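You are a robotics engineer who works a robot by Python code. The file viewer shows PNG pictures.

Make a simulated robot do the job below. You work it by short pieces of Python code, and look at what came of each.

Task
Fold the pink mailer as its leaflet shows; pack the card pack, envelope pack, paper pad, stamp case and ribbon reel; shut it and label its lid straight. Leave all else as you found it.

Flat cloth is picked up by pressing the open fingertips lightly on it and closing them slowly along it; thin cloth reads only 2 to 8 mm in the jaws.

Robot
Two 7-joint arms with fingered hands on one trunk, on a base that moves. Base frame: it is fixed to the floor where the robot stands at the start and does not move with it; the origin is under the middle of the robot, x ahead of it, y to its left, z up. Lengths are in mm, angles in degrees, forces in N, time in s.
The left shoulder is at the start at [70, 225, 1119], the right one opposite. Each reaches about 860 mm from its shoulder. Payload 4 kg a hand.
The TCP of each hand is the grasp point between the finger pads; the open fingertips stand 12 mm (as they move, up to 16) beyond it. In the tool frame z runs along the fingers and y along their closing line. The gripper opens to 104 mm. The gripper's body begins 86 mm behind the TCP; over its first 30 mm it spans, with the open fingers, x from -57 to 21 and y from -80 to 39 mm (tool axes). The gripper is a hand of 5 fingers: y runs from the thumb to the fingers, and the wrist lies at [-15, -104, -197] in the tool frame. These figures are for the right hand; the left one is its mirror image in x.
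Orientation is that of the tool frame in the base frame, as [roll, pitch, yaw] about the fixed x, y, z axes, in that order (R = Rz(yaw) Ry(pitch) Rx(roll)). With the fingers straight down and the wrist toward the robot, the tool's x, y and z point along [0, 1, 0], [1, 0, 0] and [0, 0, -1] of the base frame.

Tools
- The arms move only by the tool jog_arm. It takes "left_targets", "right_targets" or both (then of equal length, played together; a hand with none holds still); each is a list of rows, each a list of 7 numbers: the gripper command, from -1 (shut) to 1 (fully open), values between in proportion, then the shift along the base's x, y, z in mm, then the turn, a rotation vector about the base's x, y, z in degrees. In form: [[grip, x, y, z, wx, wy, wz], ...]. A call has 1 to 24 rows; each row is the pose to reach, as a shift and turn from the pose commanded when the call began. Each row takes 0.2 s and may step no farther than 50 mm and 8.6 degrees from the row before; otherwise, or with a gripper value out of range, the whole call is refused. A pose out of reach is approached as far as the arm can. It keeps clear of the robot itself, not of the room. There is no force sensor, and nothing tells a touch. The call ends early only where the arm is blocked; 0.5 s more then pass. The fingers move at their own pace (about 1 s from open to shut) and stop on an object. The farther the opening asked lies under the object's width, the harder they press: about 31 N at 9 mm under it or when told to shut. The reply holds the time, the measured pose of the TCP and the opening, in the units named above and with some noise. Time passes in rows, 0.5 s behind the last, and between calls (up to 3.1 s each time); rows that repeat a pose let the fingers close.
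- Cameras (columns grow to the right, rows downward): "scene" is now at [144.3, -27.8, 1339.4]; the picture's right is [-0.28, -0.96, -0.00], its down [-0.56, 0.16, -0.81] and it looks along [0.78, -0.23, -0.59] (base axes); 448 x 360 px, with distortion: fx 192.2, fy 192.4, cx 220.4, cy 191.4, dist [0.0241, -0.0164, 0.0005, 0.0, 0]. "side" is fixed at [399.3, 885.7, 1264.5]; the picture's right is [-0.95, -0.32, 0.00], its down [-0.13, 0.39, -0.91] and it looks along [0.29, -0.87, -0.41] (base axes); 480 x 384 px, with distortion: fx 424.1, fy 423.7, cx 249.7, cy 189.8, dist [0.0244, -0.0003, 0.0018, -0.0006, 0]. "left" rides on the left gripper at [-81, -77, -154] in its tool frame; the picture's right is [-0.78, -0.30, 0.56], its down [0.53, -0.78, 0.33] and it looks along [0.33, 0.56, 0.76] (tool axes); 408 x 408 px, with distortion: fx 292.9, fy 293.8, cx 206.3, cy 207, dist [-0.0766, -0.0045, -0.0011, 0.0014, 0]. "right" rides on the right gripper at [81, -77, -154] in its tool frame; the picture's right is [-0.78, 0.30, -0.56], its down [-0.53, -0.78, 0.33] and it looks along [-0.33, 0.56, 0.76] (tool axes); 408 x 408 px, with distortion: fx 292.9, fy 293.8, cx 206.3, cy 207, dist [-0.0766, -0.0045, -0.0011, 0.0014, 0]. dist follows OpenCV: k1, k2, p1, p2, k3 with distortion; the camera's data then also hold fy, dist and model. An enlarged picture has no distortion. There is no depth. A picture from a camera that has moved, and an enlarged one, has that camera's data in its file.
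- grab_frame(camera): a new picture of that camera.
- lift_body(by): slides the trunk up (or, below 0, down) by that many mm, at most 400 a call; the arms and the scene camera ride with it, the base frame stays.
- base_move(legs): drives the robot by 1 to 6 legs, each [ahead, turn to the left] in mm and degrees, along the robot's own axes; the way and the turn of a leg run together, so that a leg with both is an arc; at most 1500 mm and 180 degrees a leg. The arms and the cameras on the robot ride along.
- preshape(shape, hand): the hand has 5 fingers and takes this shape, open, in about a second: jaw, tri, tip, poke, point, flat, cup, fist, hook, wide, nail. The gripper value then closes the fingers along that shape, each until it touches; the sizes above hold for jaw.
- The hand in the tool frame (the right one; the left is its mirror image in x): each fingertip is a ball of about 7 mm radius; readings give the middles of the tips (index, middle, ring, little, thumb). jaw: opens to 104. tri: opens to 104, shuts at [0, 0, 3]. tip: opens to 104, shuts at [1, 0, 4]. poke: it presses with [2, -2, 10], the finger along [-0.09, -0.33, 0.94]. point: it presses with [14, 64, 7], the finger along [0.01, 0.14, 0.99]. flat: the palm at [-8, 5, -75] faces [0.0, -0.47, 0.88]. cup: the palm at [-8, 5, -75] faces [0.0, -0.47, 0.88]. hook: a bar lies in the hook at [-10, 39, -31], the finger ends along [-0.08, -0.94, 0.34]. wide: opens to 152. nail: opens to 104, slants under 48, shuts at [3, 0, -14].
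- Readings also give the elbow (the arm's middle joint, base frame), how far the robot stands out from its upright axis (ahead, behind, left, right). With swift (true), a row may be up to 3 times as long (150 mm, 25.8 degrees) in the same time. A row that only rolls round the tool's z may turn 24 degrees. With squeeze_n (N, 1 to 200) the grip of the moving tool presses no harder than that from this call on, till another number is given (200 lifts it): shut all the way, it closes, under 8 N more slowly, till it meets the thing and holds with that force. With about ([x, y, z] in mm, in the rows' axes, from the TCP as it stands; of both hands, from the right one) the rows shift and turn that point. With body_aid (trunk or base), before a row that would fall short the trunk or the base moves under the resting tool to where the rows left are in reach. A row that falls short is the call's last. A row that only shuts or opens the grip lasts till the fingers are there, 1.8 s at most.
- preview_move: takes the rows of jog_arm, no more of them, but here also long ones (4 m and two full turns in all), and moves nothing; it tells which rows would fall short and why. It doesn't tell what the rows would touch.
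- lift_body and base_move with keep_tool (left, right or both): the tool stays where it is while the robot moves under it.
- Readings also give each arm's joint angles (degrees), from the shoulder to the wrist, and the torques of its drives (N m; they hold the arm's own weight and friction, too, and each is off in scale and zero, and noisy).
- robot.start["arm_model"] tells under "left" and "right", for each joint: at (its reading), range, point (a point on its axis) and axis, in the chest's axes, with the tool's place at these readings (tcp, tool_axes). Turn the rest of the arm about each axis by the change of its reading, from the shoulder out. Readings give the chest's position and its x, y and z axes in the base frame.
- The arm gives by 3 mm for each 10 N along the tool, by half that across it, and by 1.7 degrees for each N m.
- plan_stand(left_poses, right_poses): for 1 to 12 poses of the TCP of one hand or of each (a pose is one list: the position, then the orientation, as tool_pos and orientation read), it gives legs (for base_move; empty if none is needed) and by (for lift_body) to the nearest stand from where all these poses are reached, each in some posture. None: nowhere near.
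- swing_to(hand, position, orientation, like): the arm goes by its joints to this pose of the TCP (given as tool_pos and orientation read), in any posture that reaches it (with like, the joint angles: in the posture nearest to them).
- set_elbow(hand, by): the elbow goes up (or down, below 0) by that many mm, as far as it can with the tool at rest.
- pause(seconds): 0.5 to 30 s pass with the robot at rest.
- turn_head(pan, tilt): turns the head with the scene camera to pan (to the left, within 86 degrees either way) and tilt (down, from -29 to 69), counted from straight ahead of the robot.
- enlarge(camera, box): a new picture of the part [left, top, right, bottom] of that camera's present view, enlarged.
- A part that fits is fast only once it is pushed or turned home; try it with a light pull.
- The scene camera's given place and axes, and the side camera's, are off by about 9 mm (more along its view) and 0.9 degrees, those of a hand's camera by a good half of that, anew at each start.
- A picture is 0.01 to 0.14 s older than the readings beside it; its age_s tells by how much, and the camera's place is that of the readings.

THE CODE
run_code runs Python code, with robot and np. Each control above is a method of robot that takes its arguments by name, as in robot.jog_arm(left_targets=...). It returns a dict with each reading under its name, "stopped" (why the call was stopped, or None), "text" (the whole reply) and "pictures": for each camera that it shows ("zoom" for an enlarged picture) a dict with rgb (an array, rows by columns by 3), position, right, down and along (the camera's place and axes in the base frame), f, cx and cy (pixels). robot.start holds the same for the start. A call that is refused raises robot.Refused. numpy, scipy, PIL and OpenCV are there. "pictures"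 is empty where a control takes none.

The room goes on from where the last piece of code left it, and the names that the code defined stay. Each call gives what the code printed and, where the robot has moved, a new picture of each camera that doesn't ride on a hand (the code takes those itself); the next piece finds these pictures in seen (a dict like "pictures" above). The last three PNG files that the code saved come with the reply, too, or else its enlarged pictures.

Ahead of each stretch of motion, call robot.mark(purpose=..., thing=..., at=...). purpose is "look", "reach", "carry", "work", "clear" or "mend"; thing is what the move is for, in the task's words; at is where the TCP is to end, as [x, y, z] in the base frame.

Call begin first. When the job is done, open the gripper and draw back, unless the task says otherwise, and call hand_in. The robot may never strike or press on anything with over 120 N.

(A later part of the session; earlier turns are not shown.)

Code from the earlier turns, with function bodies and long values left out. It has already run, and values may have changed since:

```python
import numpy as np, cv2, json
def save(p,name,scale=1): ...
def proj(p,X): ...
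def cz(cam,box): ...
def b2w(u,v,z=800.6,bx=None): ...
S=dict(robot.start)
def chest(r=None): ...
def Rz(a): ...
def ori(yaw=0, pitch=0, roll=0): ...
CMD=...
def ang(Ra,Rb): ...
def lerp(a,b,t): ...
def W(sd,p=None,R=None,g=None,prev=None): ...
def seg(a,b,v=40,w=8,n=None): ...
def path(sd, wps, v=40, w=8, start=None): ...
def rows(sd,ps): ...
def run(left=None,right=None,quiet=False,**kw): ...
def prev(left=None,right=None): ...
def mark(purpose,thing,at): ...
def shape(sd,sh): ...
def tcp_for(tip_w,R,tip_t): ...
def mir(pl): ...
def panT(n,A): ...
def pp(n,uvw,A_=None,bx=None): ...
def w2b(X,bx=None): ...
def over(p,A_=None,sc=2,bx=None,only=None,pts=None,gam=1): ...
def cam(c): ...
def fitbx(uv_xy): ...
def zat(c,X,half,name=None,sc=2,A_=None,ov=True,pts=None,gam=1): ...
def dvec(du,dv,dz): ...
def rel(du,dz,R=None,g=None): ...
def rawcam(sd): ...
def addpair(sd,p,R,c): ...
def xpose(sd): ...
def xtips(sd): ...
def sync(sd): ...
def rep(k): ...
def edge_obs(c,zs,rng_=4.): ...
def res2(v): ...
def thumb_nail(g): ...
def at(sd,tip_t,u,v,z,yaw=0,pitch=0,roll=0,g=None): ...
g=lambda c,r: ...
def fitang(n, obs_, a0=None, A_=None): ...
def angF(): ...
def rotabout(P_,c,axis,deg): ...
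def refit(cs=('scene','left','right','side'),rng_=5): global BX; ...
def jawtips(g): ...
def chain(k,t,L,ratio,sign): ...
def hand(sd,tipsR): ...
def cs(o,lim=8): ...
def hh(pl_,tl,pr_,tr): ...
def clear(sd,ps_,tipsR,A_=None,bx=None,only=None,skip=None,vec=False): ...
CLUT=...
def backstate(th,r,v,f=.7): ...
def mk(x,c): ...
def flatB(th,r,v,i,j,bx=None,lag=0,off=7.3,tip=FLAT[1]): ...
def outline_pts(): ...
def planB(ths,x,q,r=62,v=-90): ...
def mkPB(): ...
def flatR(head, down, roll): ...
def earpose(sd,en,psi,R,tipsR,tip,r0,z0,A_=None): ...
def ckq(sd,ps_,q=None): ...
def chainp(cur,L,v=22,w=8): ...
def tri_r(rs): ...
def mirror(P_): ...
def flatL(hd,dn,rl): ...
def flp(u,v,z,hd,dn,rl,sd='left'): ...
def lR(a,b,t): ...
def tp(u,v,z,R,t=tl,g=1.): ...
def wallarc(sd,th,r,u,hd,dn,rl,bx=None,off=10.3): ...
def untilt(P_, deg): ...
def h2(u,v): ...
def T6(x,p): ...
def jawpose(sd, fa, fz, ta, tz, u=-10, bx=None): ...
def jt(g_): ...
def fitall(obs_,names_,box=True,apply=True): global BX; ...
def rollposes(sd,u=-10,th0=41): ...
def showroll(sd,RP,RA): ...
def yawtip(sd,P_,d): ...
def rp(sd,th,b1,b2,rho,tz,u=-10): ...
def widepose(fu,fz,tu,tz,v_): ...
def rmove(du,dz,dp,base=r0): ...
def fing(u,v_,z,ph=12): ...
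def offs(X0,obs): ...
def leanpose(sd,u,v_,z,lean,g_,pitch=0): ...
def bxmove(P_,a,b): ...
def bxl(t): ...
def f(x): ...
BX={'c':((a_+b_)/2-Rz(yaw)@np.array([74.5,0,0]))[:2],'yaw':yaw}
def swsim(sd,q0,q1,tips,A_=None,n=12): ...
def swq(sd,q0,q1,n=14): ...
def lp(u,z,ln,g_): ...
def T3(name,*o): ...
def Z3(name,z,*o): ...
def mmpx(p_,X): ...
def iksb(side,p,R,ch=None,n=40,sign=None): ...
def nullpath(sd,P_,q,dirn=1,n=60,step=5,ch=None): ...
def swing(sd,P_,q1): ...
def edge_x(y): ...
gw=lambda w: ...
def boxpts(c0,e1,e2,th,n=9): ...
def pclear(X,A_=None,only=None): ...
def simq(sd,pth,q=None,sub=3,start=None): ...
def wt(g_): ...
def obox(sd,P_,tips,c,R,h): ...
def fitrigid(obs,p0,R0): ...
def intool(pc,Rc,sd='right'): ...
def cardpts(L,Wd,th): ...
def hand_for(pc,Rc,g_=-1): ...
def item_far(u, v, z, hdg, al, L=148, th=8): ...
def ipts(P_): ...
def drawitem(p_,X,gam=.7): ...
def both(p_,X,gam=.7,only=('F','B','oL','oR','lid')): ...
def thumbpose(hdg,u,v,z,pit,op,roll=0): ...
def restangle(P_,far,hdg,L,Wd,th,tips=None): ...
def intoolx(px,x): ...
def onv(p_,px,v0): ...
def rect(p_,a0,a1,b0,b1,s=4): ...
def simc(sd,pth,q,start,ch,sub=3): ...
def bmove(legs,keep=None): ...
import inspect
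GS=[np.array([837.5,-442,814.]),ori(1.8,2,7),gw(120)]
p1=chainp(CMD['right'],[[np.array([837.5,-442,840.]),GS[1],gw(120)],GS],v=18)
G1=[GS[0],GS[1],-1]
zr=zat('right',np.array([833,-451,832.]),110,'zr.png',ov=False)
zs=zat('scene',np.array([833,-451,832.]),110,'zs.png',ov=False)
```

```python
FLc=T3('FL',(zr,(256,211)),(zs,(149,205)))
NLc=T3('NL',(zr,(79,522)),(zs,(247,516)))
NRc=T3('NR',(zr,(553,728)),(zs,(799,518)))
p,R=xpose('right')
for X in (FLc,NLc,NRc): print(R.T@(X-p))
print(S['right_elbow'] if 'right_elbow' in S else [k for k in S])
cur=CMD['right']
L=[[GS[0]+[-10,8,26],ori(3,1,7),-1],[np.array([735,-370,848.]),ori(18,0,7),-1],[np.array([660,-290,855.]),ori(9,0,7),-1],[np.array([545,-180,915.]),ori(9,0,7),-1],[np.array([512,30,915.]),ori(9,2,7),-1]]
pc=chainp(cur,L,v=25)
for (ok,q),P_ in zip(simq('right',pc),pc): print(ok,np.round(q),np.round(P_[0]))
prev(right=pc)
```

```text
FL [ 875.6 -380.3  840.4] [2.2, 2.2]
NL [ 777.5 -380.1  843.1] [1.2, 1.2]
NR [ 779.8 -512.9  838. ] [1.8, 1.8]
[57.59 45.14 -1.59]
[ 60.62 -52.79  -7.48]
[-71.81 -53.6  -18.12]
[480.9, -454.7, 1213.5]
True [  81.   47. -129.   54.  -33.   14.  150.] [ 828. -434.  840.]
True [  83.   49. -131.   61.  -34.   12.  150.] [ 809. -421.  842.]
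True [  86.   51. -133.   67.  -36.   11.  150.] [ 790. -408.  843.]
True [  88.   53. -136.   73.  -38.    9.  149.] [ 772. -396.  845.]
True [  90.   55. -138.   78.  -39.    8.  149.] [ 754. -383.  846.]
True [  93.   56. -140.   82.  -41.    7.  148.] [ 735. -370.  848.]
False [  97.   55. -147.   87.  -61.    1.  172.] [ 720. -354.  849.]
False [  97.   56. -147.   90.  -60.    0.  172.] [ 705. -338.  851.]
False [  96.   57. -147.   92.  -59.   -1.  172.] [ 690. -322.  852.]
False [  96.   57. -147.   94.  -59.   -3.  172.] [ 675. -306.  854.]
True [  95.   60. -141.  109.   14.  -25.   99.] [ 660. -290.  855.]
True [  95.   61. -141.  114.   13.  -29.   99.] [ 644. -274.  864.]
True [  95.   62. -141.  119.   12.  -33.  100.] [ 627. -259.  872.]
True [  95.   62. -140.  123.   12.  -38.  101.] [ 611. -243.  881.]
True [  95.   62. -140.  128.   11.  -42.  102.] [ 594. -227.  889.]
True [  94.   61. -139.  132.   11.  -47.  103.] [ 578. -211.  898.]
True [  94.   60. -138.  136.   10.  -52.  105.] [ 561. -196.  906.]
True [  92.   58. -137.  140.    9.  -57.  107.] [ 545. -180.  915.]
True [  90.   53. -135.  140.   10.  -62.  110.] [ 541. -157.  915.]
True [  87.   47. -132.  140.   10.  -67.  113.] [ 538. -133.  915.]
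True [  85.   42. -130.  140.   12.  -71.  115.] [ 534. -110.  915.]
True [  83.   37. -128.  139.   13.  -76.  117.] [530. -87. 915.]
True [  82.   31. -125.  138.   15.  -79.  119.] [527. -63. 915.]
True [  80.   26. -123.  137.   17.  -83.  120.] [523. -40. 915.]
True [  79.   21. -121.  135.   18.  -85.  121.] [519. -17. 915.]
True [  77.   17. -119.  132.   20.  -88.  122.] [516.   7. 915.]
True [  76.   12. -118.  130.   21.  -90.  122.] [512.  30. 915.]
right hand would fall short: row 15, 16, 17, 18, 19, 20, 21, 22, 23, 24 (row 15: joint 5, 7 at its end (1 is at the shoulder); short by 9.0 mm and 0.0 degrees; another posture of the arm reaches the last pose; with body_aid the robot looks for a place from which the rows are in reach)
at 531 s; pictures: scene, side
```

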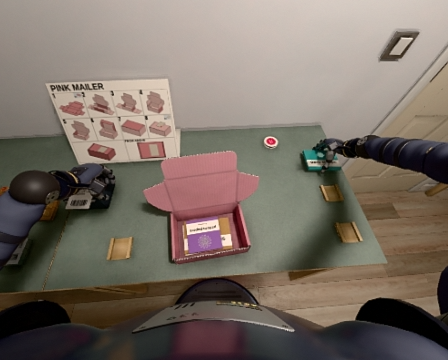

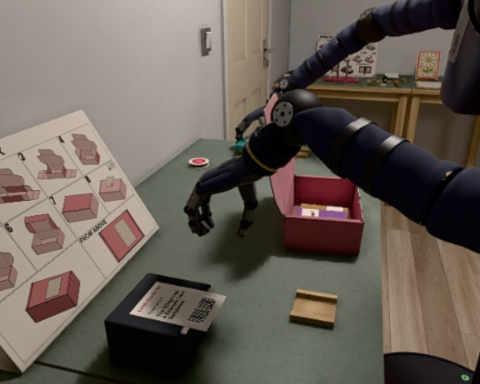

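```python
cur=CMD['right']
res=[]
for h1 in (2,9,18,26,34):
  for h2_ in (9,18,26):
    for pt in (0,4,-3):
      L=[[GS[0]+[-10,8,26],ori(3,1,7),-1],[np.array([735,-370,848.]),ori(h1,pt,7),-1],[np.array([660,-290,855.]),ori(h2_,pt,7),-1],[np.array([545,-180,915.]),ori(9,0,7),-1],[np.array([512,30,915.]),ori(9,2,7),-1]]
      pc=chainp(cur,L,v=25)
      o=simq('right',pc)
      Q=np.array([q for _,q in o]); ok=all(k for k,_ in o)
      step=np.abs(np.diff(Q,axis=0)).max()
      print(h1,h2_,pt,ok,round(step),Q[:,6].max().round(),Q[:,4].min().round(),Q[-1].round())
      res.append((h1,h2_,pt,ok,step,pc))
```

```text
2 9 0 False 73 172.0 -56.0 [  76.   12. -118.  130.   21.  -90.  122.]
2 9 4 True 27 158.0 -34.0 [  80.   10. -121.  130.   23.  -88.  127.]
2 9 -3 False 73 172.0 -60.0 [  77.   12. -118.  130.   22.  -90.  123.]
2 18 0 False 75 172.0 -65.0 [  77.   12. -119.  130.   22.  -89.  124.]
2 18 4 True 27 158.0 -34.0 [  79.   10. -121.  130.   23.  -88.  126.]
2 18 -3 False 75 172.0 -64.0 [  78.   12. -119.  130.   22.  -89.  124.]
2 26 0 False 77 172.0 -70.0 [  77.   12. -119.  130.   22.  -90.  124.]
2 26 4 True 27 158.0 -34.0 [  79.   11. -120.  130.   23.  -89.  125.]
2 26 -3 False 77 172.0 -69.0 [  77.   12. -118.  130.   22.  -90.  123.]
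9 9 0 False 73 172.0 -57.0 [  76.   12. -118.  130.   21.  -90.  122.]
9 9 4 True 14 155.0 -36.0 [  80.   10. -121.  130.   23.  -88.  127.]
9 9 -3 False 73 172.0 -60.0 [  77.   12. -118.  130.   22.  -90.  123.]
9 18 0 False 75 172.0 -65.0 [  77.   12. -119.  130.   22.  -89.  124.]
9 18 4 True 14 155.0 -36.0 [  79.   10. -121.  130.   23.  -88.  126.]
9 18 -3 False 75 172.0 -64.0 [  78.   12. -119.  130.   22.  -89.  124.]
9 26 0 False 77 172.0 -70.0 [  77.   12. -119.  130.   22.  -90.  124.]
9 26 4 True 14 155.0 -36.0 [  79.   11. -120.  130.   23.  -89.  125.]
9 26 -3 False 77 172.0 -69.0 [  77.   12. -118.  130.   22.  -90.  123.]
18 9 0 False 73 172.0 -61.0 [  76.   12. -118.  130.   21.  -90.  122.]
18 9 4 True 25 150.0 -41.0 [  80.   10. -121.  130.   23.  -88.  127.]
18 9 -3 False 73 172.0 -60.0 [  77.   12. -118.  130.   22.  -90.  123.]
18 18 0 False 75 172.0 -65.0 [  77.   12. -119.  130.   22.  -89.  124.]
18 18 4 True 14 150.0 -41.0 [  79.   10. -121.  130.   23.  -88.  126.]
18 18 -3 False 75 172.0 -64.0 [  78.   12. -119.  130.   22.  -89.  124.]
18 26 0 False 77 172.0 -70.0 [  77.   12. -119.  130.   22.  -90.  124.]
18 26 4 True 14 150.0 -41.0 [  79.   11. -120.  130.   23.  -89.  125.]
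18 26 -3 False 77 172.0 -69.0 [  77.   12. -118.  130.   22.  -90.  123.]
26 9 0 False 73 172.0 -64.0 [  76.   12. -118.  130.   21.  -90.  122.]
26 9 4 True 25 150.0 -42.0 [  80.   10. -121.  130.   23.  -88.  127.]
26 9 -3 False 73 172.0 -63.0 [  77.   12. -118.  130.   22.  -90.  123.]
26 18 0 False 75 172.0 -66.0 [  77.   12. -119.  130.   22.  -89.  124.]
26 18 4 True 18 150.0 -42.0 [  79.   10. -121.  130.   23.  -88.  126.]
26 18 -3 False 75 172.0 -64.0 [  78.   12. -119.  130.   22.  -89.  124.]
26 26 0 False 77 172.0 -70.0 [  77.   12. -119.  130.   22.  -90.  124.]
26 26 4 True 16 150.0 -44.0 [  79.   11. -120.  130.   23.  -89.  125.]
26 26 -3 False 77 172.0 -69.0 [  77.   12. -118.  130.   22.  -90.  123.]
34 9 0 False 75 172.0 -64.0 [  76.   12. -118.  130.   21.  -90.  122.]
34 9 4 True 28 150.0 -44.0 [  80.   10. -121.  130.   23.  -88.  127.]
34 9 -3 False 73 172.0 -63.0 [  77.   12. -118.  130.   22.  -90.  123.]
34 18 0 False 75 172.0 -68.0 [  77.   12. -119.  130.   22.  -89.  124.]
34 18 4 True 30 150.0 -45.0 [  79.   10. -121.  130.   23.  -88.  126.]
34 18 -3 False 75 172.0 -67.0 [  78.   12. -119.  130.   22.  -89.  124.]
34 26 0 False 77 172.0 -71.0 [  77.   12. -119.  130.   22.  -90.  124.]
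34 26 4 True 25 150.0 -46.0 [  79.   11. -120.  130.   23.  -89.  125.]
34 26 -3 False 77 172.0 -70.0 [  77.   12. -118.  130.   22.  -90.  123.]
at 531 s; pictures: none, as the robot has not moved
```

```python
cur=CMD['right']
Ho=[b2w(-1,24,0),Rz(BX['yaw'])@ori(1,2,7),-1]; Ho[0][2]=912
L=[[GS[0]+[-10,8,26],ori(3,3,7),-1],[np.array([735,-370,850.]),ori(13,5,7),-1],[np.array([660,-290,858.]),ori(11,5,7),-1],[np.array([548,-185,912.]),ori(10,3,7),-1],Ho]
pc=chainp(cur,L,v=25)
o=simq('right',pc)
for (ok,q),P_ in zip(o,pc): print(ok,np.round(q),np.round(P_[0]))
good=prev(right=pc)
print(good)
# item clearance to flaps
loc=np.array([[x,y,z] for x in np.linspace(-75,61,8) for y in np.linspace(-54,46,6) for z in (0,)])
loc[:,2]=-9.9+11+0.08*(loc[:,0]+7)+0.06*(loc[:,1]+4)
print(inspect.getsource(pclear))
for P_ in pc[10:]:
    X=P_[0]+loc@P_[1].T
    print(np.round(P_[0]),pclear(X))
```

```text
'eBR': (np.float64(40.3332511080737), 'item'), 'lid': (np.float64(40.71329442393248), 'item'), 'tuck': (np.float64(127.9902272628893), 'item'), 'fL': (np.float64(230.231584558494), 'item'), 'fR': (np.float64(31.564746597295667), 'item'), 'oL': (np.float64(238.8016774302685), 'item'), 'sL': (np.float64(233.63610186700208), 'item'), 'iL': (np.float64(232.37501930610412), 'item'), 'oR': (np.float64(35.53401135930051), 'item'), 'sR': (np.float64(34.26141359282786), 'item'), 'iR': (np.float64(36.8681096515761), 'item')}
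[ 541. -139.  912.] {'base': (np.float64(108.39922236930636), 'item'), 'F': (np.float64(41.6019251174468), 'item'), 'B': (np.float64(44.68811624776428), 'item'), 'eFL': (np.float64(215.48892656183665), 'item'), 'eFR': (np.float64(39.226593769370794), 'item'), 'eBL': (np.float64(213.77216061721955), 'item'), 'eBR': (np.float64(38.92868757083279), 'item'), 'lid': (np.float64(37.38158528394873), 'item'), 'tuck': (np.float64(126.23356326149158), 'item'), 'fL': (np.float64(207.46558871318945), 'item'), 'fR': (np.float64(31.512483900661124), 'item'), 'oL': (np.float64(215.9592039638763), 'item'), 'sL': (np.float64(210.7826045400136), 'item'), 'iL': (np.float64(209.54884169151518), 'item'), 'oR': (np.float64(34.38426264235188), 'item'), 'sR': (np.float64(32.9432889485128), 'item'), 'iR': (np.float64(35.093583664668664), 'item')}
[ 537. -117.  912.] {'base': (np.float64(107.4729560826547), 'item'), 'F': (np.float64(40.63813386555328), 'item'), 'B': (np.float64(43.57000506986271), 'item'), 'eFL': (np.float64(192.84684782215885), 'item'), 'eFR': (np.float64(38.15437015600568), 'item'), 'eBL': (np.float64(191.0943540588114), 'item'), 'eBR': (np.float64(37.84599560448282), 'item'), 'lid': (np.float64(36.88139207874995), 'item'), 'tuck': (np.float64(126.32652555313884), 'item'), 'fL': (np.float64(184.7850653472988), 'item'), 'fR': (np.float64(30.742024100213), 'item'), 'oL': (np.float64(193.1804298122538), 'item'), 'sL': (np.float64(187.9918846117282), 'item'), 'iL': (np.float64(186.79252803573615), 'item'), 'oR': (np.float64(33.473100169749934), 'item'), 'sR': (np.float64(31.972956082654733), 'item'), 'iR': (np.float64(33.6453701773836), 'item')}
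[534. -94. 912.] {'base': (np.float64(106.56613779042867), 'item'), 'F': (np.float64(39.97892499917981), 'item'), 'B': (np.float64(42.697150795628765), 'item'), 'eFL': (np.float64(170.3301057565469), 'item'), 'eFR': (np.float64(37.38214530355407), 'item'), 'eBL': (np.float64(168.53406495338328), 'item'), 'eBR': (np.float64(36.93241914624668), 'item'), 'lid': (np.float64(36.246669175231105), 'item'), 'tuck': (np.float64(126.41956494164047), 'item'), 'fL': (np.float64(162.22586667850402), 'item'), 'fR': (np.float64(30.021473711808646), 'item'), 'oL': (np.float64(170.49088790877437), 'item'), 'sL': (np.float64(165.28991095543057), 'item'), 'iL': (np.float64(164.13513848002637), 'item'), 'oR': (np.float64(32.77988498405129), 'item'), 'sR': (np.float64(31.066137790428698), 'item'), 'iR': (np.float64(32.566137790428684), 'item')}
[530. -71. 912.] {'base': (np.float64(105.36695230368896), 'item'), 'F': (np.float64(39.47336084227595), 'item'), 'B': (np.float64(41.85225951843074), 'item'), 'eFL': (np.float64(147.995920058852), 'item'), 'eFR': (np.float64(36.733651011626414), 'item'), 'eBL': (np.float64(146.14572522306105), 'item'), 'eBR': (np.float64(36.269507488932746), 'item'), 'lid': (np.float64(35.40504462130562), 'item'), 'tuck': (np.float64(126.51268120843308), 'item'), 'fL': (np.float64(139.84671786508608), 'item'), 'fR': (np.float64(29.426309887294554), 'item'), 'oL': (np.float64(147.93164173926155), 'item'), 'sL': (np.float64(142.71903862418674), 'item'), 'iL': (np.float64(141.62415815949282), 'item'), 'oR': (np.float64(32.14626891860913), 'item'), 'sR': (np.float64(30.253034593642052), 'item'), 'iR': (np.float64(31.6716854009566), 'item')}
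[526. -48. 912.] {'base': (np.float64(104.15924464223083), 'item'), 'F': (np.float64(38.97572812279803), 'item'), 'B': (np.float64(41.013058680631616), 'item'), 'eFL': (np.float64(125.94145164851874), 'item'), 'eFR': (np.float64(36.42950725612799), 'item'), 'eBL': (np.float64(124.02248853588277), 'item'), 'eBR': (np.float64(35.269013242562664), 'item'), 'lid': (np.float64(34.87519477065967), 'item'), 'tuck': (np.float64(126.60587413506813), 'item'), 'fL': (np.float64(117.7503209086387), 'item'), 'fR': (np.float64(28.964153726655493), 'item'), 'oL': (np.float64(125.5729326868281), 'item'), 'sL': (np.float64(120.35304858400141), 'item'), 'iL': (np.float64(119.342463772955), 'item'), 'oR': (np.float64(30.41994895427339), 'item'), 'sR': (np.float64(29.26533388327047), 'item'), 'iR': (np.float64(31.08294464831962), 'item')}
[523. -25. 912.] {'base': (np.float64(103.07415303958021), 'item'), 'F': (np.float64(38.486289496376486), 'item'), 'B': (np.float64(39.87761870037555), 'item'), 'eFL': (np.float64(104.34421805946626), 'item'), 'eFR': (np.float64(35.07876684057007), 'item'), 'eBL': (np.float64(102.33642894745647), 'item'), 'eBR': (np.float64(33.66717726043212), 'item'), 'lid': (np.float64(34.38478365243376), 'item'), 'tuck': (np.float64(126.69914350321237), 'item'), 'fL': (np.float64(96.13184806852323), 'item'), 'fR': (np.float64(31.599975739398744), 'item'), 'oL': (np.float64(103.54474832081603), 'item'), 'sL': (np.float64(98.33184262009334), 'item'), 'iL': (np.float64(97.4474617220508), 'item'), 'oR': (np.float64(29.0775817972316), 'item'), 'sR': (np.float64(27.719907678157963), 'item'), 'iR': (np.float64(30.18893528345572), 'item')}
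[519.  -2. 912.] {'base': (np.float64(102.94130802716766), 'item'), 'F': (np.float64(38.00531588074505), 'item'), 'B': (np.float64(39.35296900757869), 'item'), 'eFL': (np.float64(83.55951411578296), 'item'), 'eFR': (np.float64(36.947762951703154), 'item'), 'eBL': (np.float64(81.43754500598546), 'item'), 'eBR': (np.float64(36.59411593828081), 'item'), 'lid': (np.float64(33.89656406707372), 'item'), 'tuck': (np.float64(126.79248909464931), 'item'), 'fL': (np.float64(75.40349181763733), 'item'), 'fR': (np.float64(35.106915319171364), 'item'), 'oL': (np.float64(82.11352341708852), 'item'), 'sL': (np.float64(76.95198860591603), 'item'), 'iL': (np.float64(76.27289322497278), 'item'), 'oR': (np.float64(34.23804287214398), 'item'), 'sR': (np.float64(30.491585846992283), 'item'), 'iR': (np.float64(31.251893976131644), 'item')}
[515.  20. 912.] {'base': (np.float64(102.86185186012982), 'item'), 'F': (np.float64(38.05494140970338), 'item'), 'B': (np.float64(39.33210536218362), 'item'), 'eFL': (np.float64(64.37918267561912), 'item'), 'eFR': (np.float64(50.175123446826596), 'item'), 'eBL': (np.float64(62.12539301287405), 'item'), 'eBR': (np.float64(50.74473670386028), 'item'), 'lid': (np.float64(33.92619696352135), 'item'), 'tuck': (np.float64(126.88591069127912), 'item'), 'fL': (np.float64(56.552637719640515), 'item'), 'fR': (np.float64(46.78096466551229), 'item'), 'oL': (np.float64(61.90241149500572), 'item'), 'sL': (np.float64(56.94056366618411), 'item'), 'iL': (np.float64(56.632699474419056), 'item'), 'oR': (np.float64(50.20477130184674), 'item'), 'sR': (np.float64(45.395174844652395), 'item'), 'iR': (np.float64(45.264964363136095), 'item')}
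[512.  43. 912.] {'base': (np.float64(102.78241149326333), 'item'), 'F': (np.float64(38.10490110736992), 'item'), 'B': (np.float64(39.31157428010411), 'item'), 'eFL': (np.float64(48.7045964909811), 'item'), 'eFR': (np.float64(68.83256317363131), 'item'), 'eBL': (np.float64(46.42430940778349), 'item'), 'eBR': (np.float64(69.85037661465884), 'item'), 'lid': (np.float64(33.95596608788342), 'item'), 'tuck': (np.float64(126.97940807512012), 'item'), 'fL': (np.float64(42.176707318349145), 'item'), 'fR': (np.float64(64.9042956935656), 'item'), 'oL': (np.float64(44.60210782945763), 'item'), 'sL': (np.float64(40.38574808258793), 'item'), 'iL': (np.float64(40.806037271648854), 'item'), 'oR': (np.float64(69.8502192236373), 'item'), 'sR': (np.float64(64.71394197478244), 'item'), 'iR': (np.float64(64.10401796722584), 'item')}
at 531 s; pictures: scene, side
```

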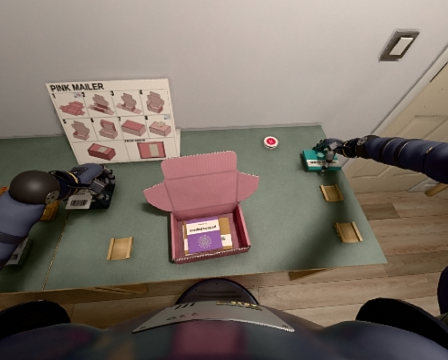

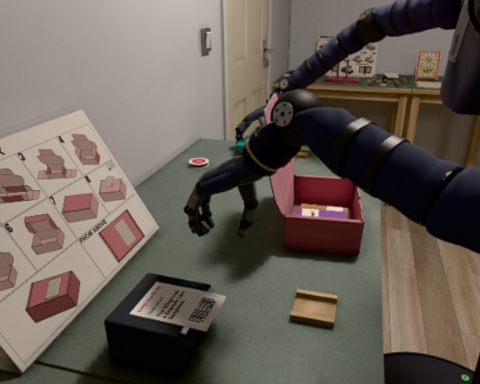

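```python
for (ok,q),P_ in zip(o,pc):
    X=P_[0]+loc@P_[1].T
    d=pclear(X); k=min(d,key=lambda k:d[k][0])
    print(ok,np.round(q),np.round(P_[0]),k,round(d[k][0]))
print(prev(right=pc))
```

```text
True [  80.   48. -127.   56.  -33.   12.  149.] [ 828. -434.  840.] fR 296
True [  83.   51. -131.   63.  -34.    8.  150.] [ 809. -421.  842.] fR 278
True [  86.   53. -134.   70.  -35.    5.  150.] [ 790. -408.  844.] fR 259
True [  89.   55. -137.   76.  -36.    2.  150.] [ 772. -396.  846.] fR 242
True [  91.   56. -141.   82.  -37.   -1.  149.] [ 754. -383.  848.] fR 226
True [  94.   57. -144.   87.  -38.   -4.  148.] [ 735. -370.  850.] fR 212
True [  96.   57. -147.   92.  -24.   -8.  135.] [ 720. -354.  852.] fR 194
True [  97.   58. -147.   97.  -14.  -12.  125.] [ 705. -338.  853.] fR 176
True [  97.   59. -147.  102.   -9.  -16.  120.] [ 690. -322.  855.] fR 159
True [  97.   60. -147.  106.   -7.  -21.  118.] [ 675. -306.  856.] fR 142
True [  97.   60. -147.  110.   -7.  -25.  117.] [ 660. -290.  858.] fR 126
True [  98.   60. -147.  115.   -4.  -29.  114.] [ 644. -275.  866.] fR 106
True [  98.   61. -147.  120.   -2.  -33.  112.] [ 628. -260.  873.] fR 87
True [  98.   61. -147.  124.   -1.  -37.  112.] [ 612. -245.  881.] fR 68
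True [  98.   60. -147.  128.   -0.  -42.  112.] [ 596. -230.  889.] fR 49
True [  98.   59. -147.  132.    0.  -46.  112.] [ 580. -215.  897.] fR 31
True [  97.   58. -146.  136.    1.  -51.  113.] [ 564. -200.  904.] fR 22
True [  96.   56. -145.  139.    1.  -56.  114.] [ 548. -185.  912.] fR 32
True [  93.   51. -142.  140.    3.  -61.  116.] [ 544. -162.  912.] fR 32
True [  91.   46. -139.  140.    5.  -66.  118.] [ 541. -139.  912.] fR 32
True [  89.   41. -136.  140.    7.  -70.  120.] [ 537. -117.  912.] fR 31
True [  87.   36. -133.  139.    9.  -74.  121.] [534. -94. 912.] fR 30
True [  85.   31. -131.  138.   12.  -77.  123.] [530. -71. 912.] fR 29
True [  84.   26. -128.  137.   14.  -80.  124.] [526. -48. 912.] fR 29
True [  82.   21. -126.  135.   17.  -83.  124.] [523. -25. 912.] sR 28
True [  81.   17. -124.  133.   19.  -85.  125.] [519.  -2. 912.] sR 30
True [  80.   13. -122.  131.   21.  -87.  125.] [515.  20. 912.] lid 34
True [  79.    9. -120.  128.   23.  -88.  125.] [512.  43. 912.] lid 34
every row is in reach
True
at 531 s; pictures: scene, side
```

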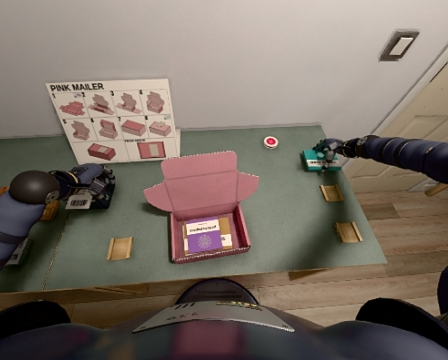

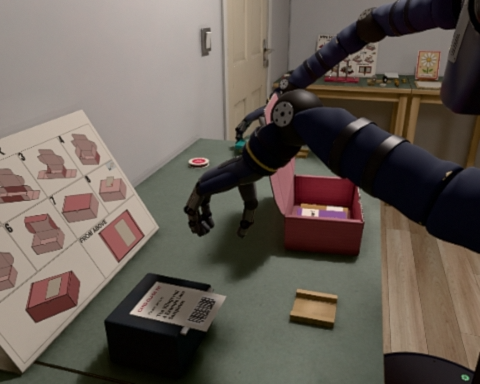

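```python
p,R=xpose('right'); tipsT=(xtips('right')-p)@R
print(tipsT)
mn=[]
for P_ in pc:
    d=clear('right',P_,tipsT); k=min(d,key=lambda k:d[k][0]); mn.append((round(d[k][0]),k,d[k][1]))
print(mn)
```

```text
[[  5.6  54.1   4.3]
 [-12.6  51.2   3.4]
 [-28.5  50.9   0.1]
 [-43.3  56.5 -19.5]
 [  0.7 -59.1   1. ]]
[(6, 'things', 'middletip'), (9, 'things', 'middletip'), (11, 'things', 'middletip'), (14, 'things', 'middletip'), (16, 'things', 'middletip'), (20, 'things', 'ringtip'), (24, 'things', 'ringtip'), (38, 'things', 'ringtip'), (41, 'table', 'thumbtip'), (43, 'table', 'thumbtip'), (45, 'table', 'thumbtip'), (53, 'table', 'thumbtip'), (61, 'table', 'thumbtip'), (69, 'table', 'thumbtip'), (75, 'fR', 'index'), (58, 'fR', 'index'), (43, 'fR', 'index'), (34, 'fR', 'index'), (21, 'fR', 'index'), (16, 'fR', 'indextip'), (14, 'fR', 'middle'), (16, 'fR', 'little'), (19, 'fR', 'little'), (21, 'lid', 'middle'), (21, 'lid', 'middle'), (21, 'lid', 'middle'), (21, 'lid', 'middle'), (21, 'lid', 'middle')]
at 531 s; pictures: none, as the robot has not moved
```

```python
mark('carry','stamp case',[512,43,826])
run(right=pc)
Xc=b2w(0,15,0); Xc[2]=900
zr=zat('right',Xc,150,'zr.png',ov=False)
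zs=zat('scene',Xc,150,'zs.png',ov=False)
print(w2b(xtips('right')))
```

```text
right t 537.3 pos [510.01  47.23 913.38] err(box) [-1.19  4.22  1.38] rot err [-0.08 -0.01 -0.09] gap 102.2 q [  66.   13. -110.  127.   17.  -93.  112.]
[[ 50.93  35.54 108.49]
 [ 49.27  18.56 107.07]
 [ 49.73   1.71 108.16]
 [ 57.07 -16.38 127.86]
 [-61.53  28.03 107.48]]
at 537 s; pictures: scene, side, zr.png, zs.png
```

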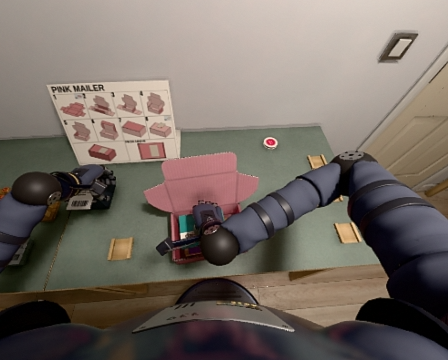

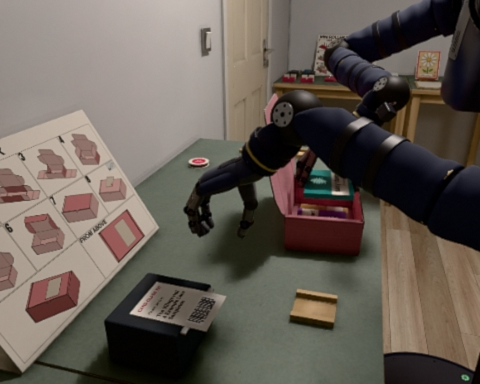

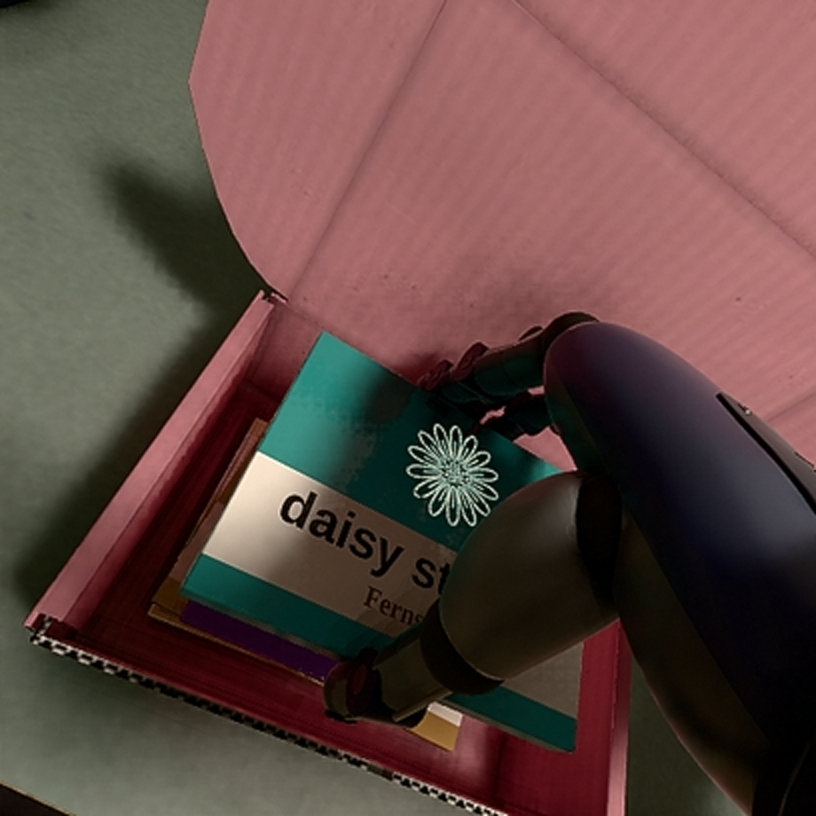

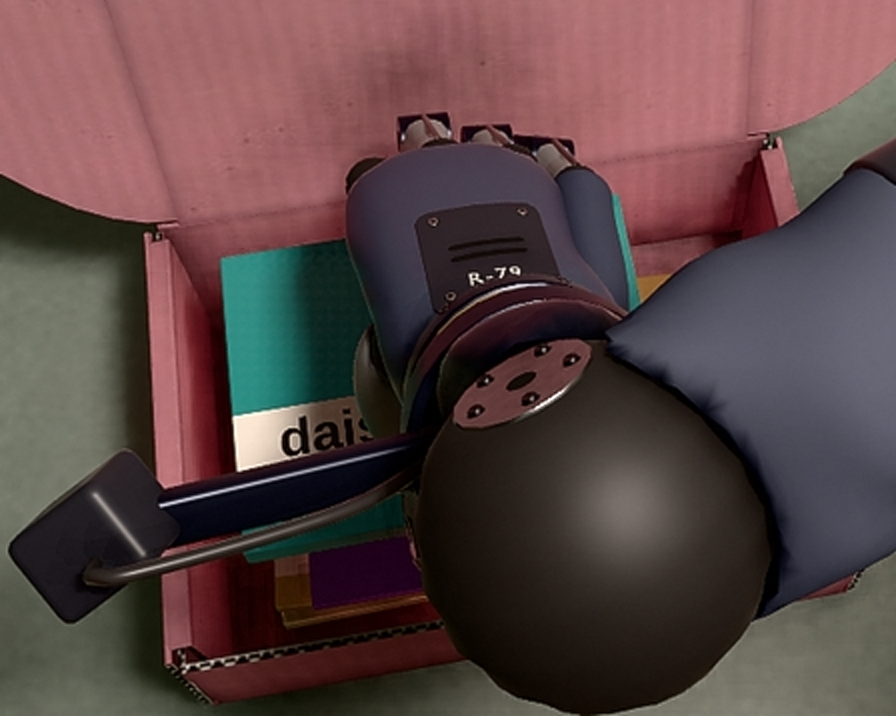

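```python
FLc=T3('FL',(zr,(323,332)),(zs,(221,257)))
NLc=T3('NL',(zr,(181,590)),(zs,(243,547)))
p,R=xpose('right')
for X in (FLc,NLc): print(R.T@(X-p), w2b(X))
tipsT=(xtips('right')-p)@R
cur=CMD['right']
D1=[cur[0]+Rz(BX['yaw'])@np.array([3.,-4,-25]),cur[1],-1]
D2=[D1[0].copy(),cur[1],-1]; D2[0][2]=825
pd=chainp(cur,[D1],v=14)+chainp(D1,[D2],v=16)
for (ok,q),P_ in zip(simq('right',pd),pd):
    d=clear('right',[P_[0]+[-1.8,4,1.3],P_[1],-1],tipsT,only=['F','B','lid'])
    print(ok,np.round(q),np.round(P_[0]),{k:(round(v[0]),v[1]) for k,v in d.items() if k in('F','B','lid')})
prev(right=pd)
```

```text
FL [549.2 111.8 909.7] [0.5, 0.5]
NL [445.6  94.  927.8] [1.9, 1.9]
[56.12 49.17 12.22] [ 46.47  85.98 106.72]
[ 58.35 -55.19  -9.35] [-58.57  84.35 124.78]
True [  65.   15. -112.  126.   15.  -91.  112.] [514.  41. 900.] {'F': (19, 'thumbtip'), 'B': (23, 'indextip'), 'lid': (17, 'middle')}
True [  64.   15. -113.  124.   14.  -89.  112.] [515.  40. 887.] {'F': (11, 'thumbtip'), 'B': (14, 'indextip'), 'lid': (12, 'middle')}
True [  63.   15. -114.  122.   12.  -88.  113.] [515.  40. 872.] {'F': (9, 'thumbtip'), 'B': (8, 'middle'), 'lid': (8, 'middle')}
True [  62.   15. -115.  120.   10.  -86.  113.] [515.  40. 856.] {'F': (9, 'thumbtip'), 'B': (5, 'littletip'), 'lid': (5, 'littletip')}
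True [  60.   15. -117.  118.    8.  -84.  114.] [515.  40. 840.] {'F': (8, 'thumbtip'), 'B': (2, 'little'), 'lid': (3, 'little')}
True [  59.   14. -118.  116.    7.  -83.  114.] [515.  40. 825.] {'F': (8, 'thumbtip'), 'B': (2, 'little'), 'lid': (6, 'little')}
every row is in reach
at 537 s; pictures: scene, side
```

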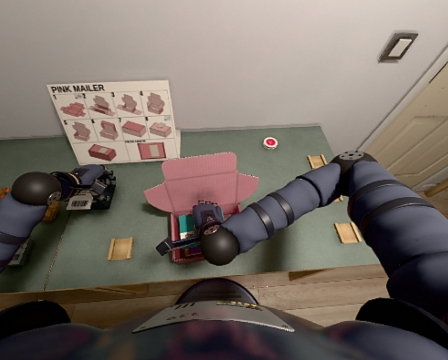

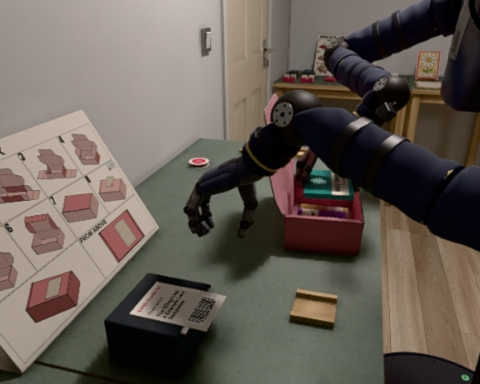

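```python
p,R=xpose('right')
old=np.array([[57.59,45.14,-1.59],[60.62,-52.79,-7.48],[-71.81,-53.6,-18.12]])
print(proj(zr,old@R.T+p)*2)
print(proj(zs,old@R.T+p)*2)
zd=zat('side',p,110,'zd.png',ov=False,pts=old@R.T+p)
print(S['right_finger_gap'])
```

```text
[[330.08 319.13]
 [182.92 572.53]
 [574.63 745.51]]
[[216.5  252.9 ]
 [231.4  547.09]
 [663.22 476.33]]
102.2
at 537 s; pictures: zd.png
```

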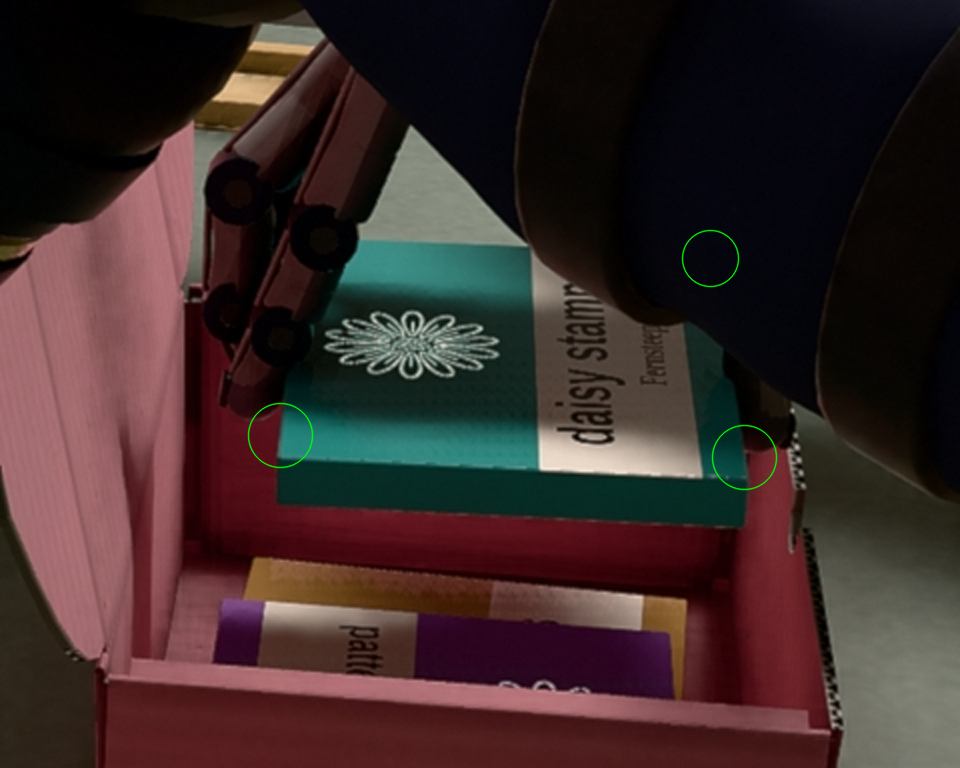

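```python
cur=CMD['right']
D1=[cur[0]+Rz(BX['yaw'])@np.array([1.5,-4,-25]),cur[1],-1]
D2=[D1[0].copy(),cur[1],-1]; D2[0][2]=825.5
pd=chainp(cur,[D1],v=14)+chainp(D1,[D2],v=14)
mark('carry','stamp case',D2[0])
run(right=pd)
print(w2b(xtips('right')))
p,R=xpose('right')
zr=zat('right',p,130,'zr.png',ov=False,gam=0.7)
zd=zat('side',p+[0,0,30],110,'zd.png',ov=False,gam=0.7)
```

```text
right t 539.2 pos [512.66  42.03 832.72] err(box) [-0.87  2.67  7.22] rot err [-0.02 -1.65 -0.18] gap 100.6 q [  59.   14. -118.  117.    6.  -85.  115.]
[[ 52.79  29.9   29.33]
 [ 49.67  12.84  29.23]
 [ 50.89  -3.74  29.96]
 [ 58.29 -21.97  49.04]
 [-61.74  22.23  24.26]]
at 539 s; pictures: scene, side, zr.png, zd.png
```

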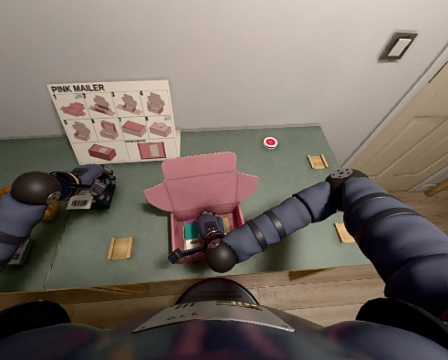

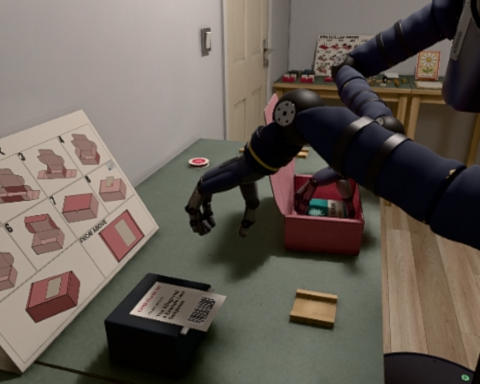

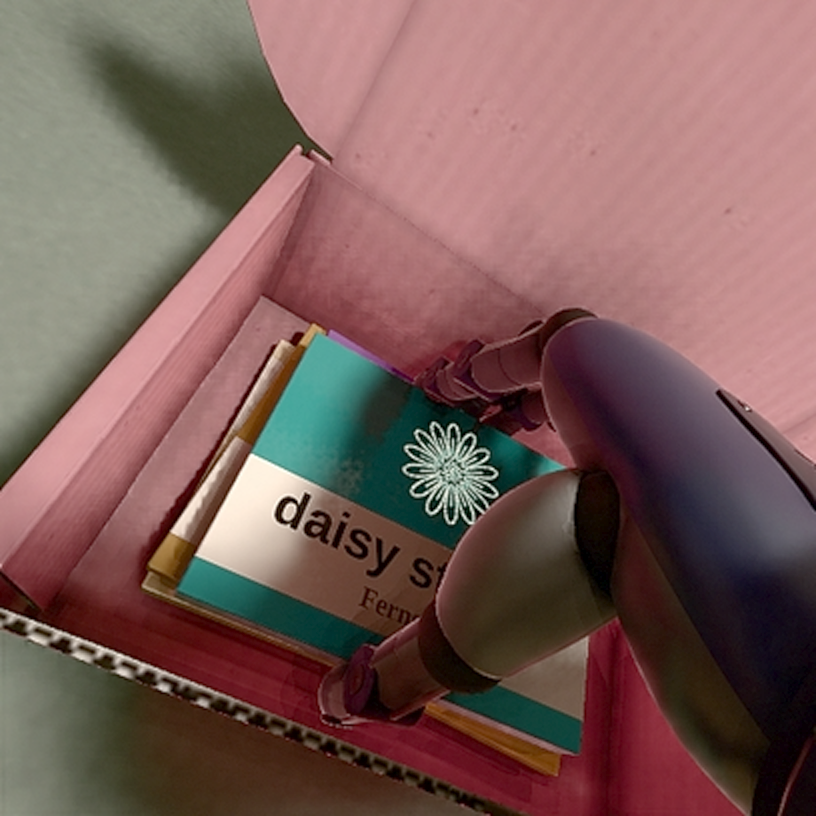

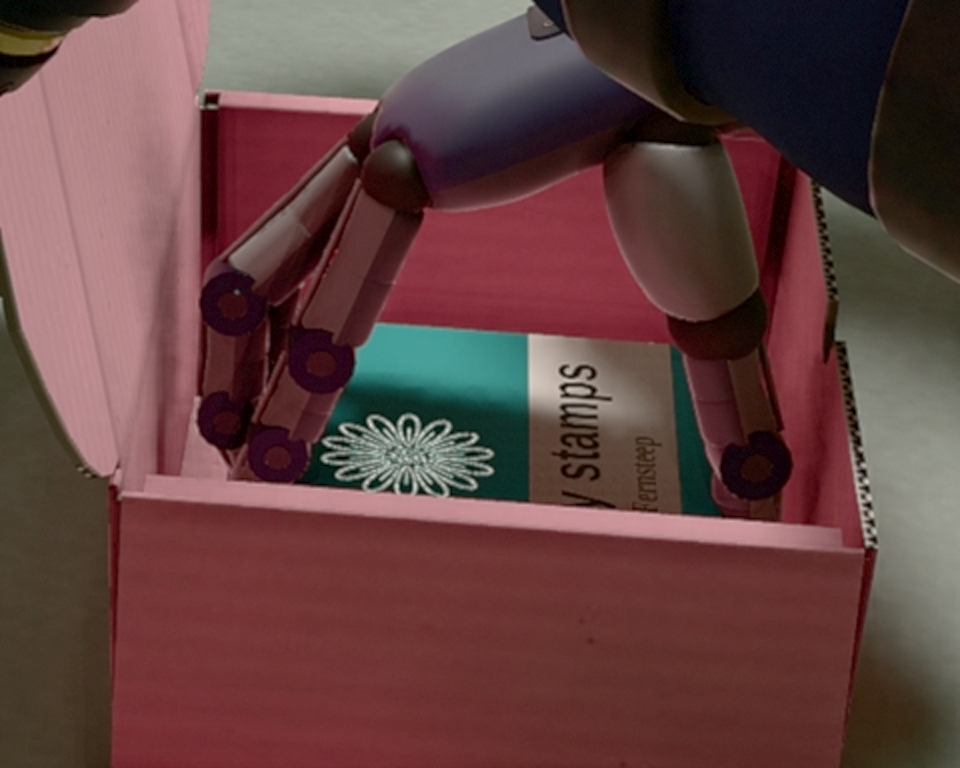

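```python
cur=CMD['right']
E1=[cur[0]+[0,0,6],cur[1],-1]
E2=[cur[0]+[0,0,7],cur[1],gw(109)]
E3=[cur[0]+[0,0,27],cur[1],gw(109)]
E4=[cur[0]+[0,0,100],cur[1],gw(90)]
pu=[E1,E2,E2]+seg(E2,E3,n=2)+seg(E3,E4,v=28)
print(prev(right=pu))
mark('clear','stamp case',E4[0])
run(right=pu,squeeze_n=200)
Xc=b2w(0,10,25)
zr=zat('right',Xc,130,'zr.png',ov=False,gam=0.7)
zd=zat('side',Xc+[0,0,30],110,'zd.png',ov=False,gam=0.7)
```

```text
every row is in reach
True
right t 541.2 pos [511.05  41.75 929.13] err(box) [-2.5   2.65  3.63] rot err [-0.11  0.04 -0.01] gap 93.0 q [  67.   14. -109.  129.   19.  -94.  112.]
Traceback (most recent call last):
  File "code260", line 12, in <module>
    zd=zat('side',Xc+[0,0,30],110,'zd.png',ov=False,gam=0.7)
  File "code22", line 11, in zat
    z=cz(c,[max(0,u[0]-hw),max(0,u[1]-hh),min(Wd,u[0]+hw),min(H,u[1]+hh)])
  File "code8", line 2, in cz
    return corr(zoom(cam,box),CD[cam])
                ~~~~^^^^^^^^^
  File "code2", line 2, in zoom
    r=robot.enlarge(camera=cam,box=[int(b) for b in box]); z=r['pictures']['zoom']
Refused: 420 is not a number from 0 to 384
at 541 s; pictures: scene, side, zr.png
```

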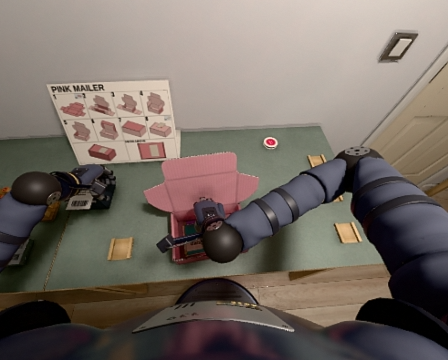

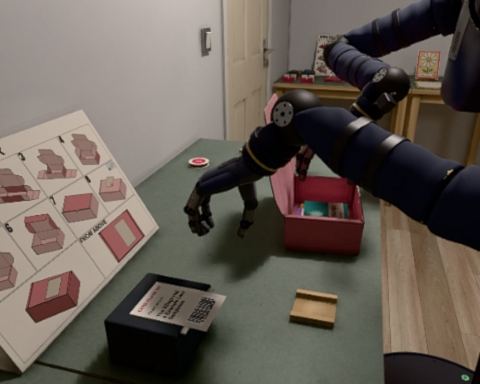

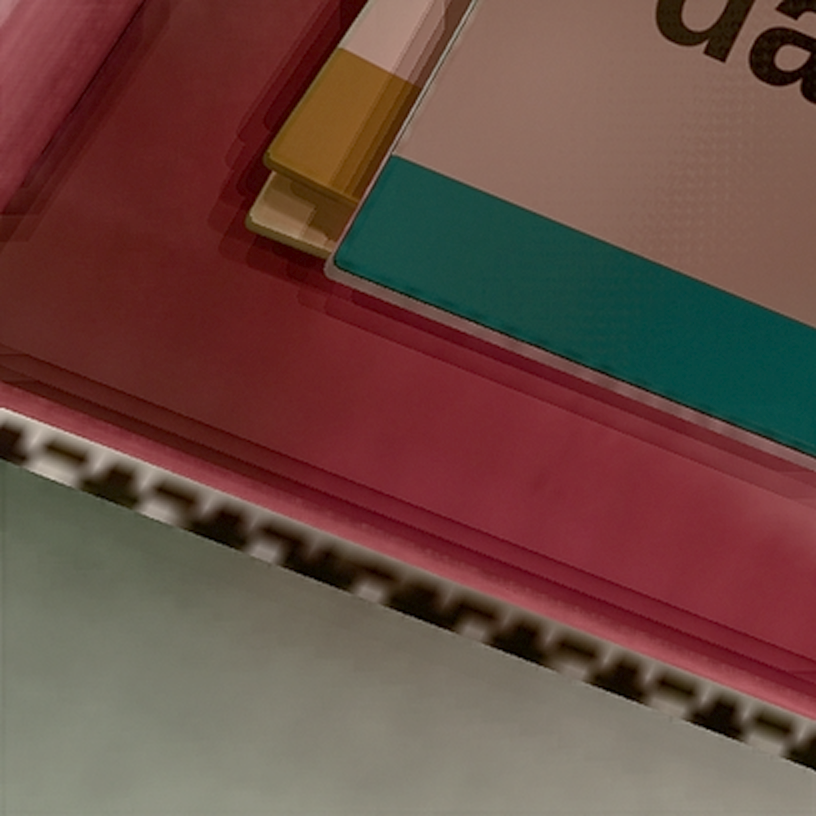

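```python
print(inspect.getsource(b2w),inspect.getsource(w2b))
Xc=b2w(0,10,830)
zr=zat('right',Xc,130,'zr.png',ov=False,gam=0.7)
zd=zat('side',Xc+[0,0,30],110,'zd.png',ov=False,gam=0.7)
zs=zat('scene',np.array([953,-259,810.]),70,'zs.png',ov=False)
```

```text
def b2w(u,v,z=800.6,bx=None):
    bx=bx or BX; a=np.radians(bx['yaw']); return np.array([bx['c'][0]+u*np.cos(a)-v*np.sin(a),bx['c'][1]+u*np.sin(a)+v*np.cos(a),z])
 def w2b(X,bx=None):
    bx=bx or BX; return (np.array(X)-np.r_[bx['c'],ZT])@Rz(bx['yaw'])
at 541 s; pictures: zr.png, zd.png, zs.png
```

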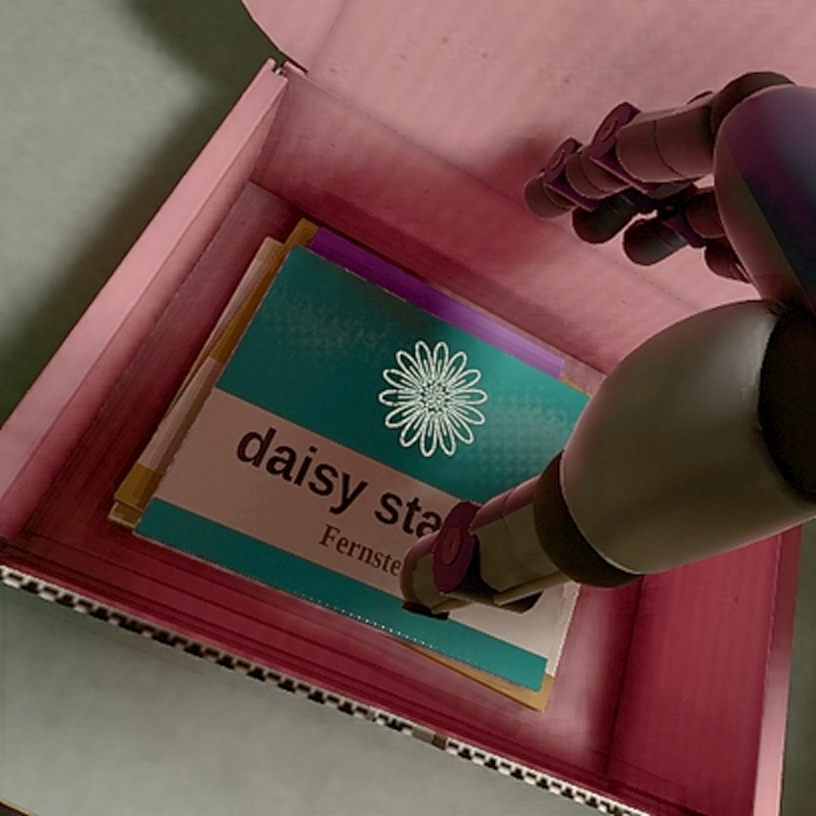

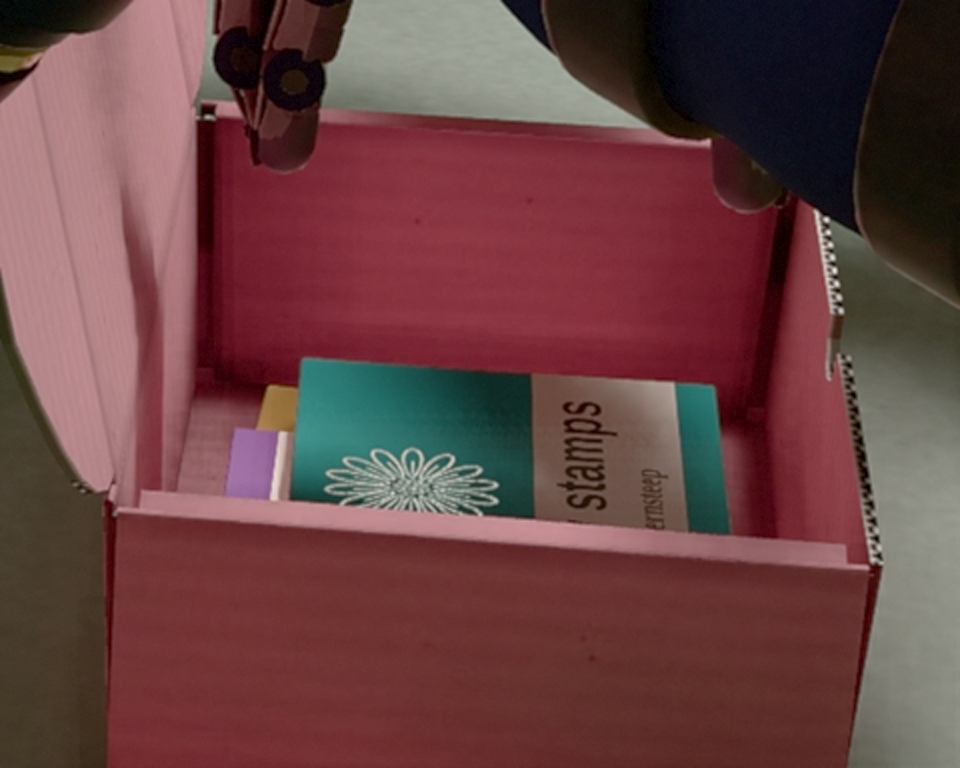

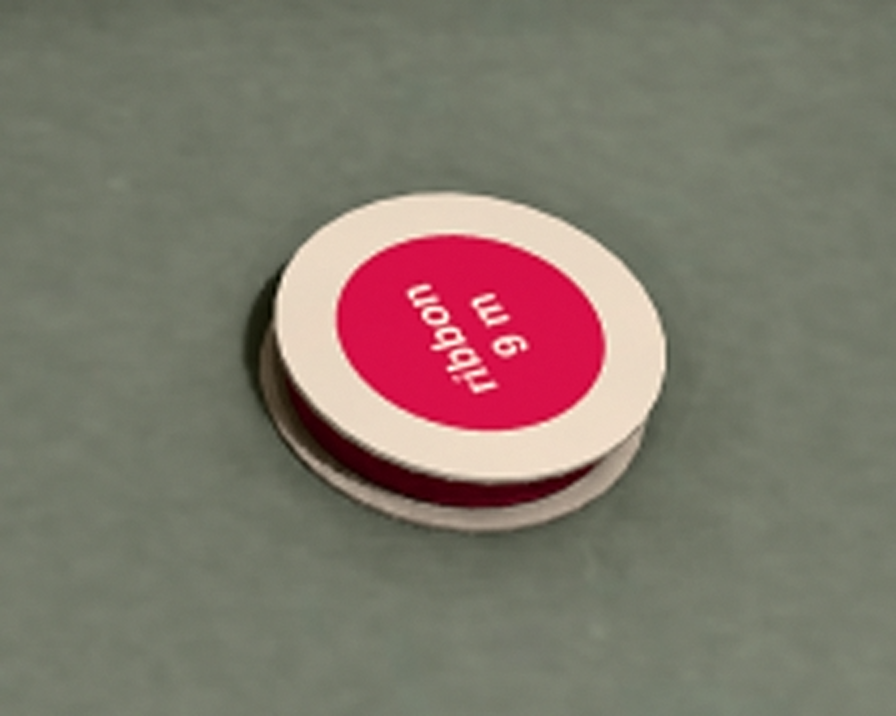

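```python
z1=cz('scene',[0,60,220,236]); save(over(z1,only=[],gam=0.8),'z1.png')
pl=cam('left'); save(over(pl,only=[],gam=0.8),'z2.png')
from PIL import Image
st=robot.start['pictures']
im=Image.fromarray(st['scene']['rgb']).resize((896,720),Image.LANCZOS); im.save('z3.png')
print(CLUT)
print(S['robot x, y, heading'],chest())
```

```text
[(488, 558, -502, -428, 813), (644, 718, -497, -423, 813), (775, 899, -364, -242, 805.5), (782, 888, -520, -382, 824), (924, 990, -292, -226, 813.5), (485, 565, -512, -432, 814), (440, 522, 276, 358, 814), (620, 735, 392, 530, np.float64(873.4787158933378)), (830, 1060, 150, 580, 840), (590, 700, 410, 495, np.float64(875.4787158933378))]
[182.5, -4.1, -0.4] (array([ 180.1,   -0.6, 1277.9]), array([[ 1.  ,  0.01,  0.  ],
       [-0.01,  1.  ,  0.  ],
       [-0.  , -0.  ,  1.  ]]))
at 541 s; pictures: z1.png, z2.png, z3.png
```

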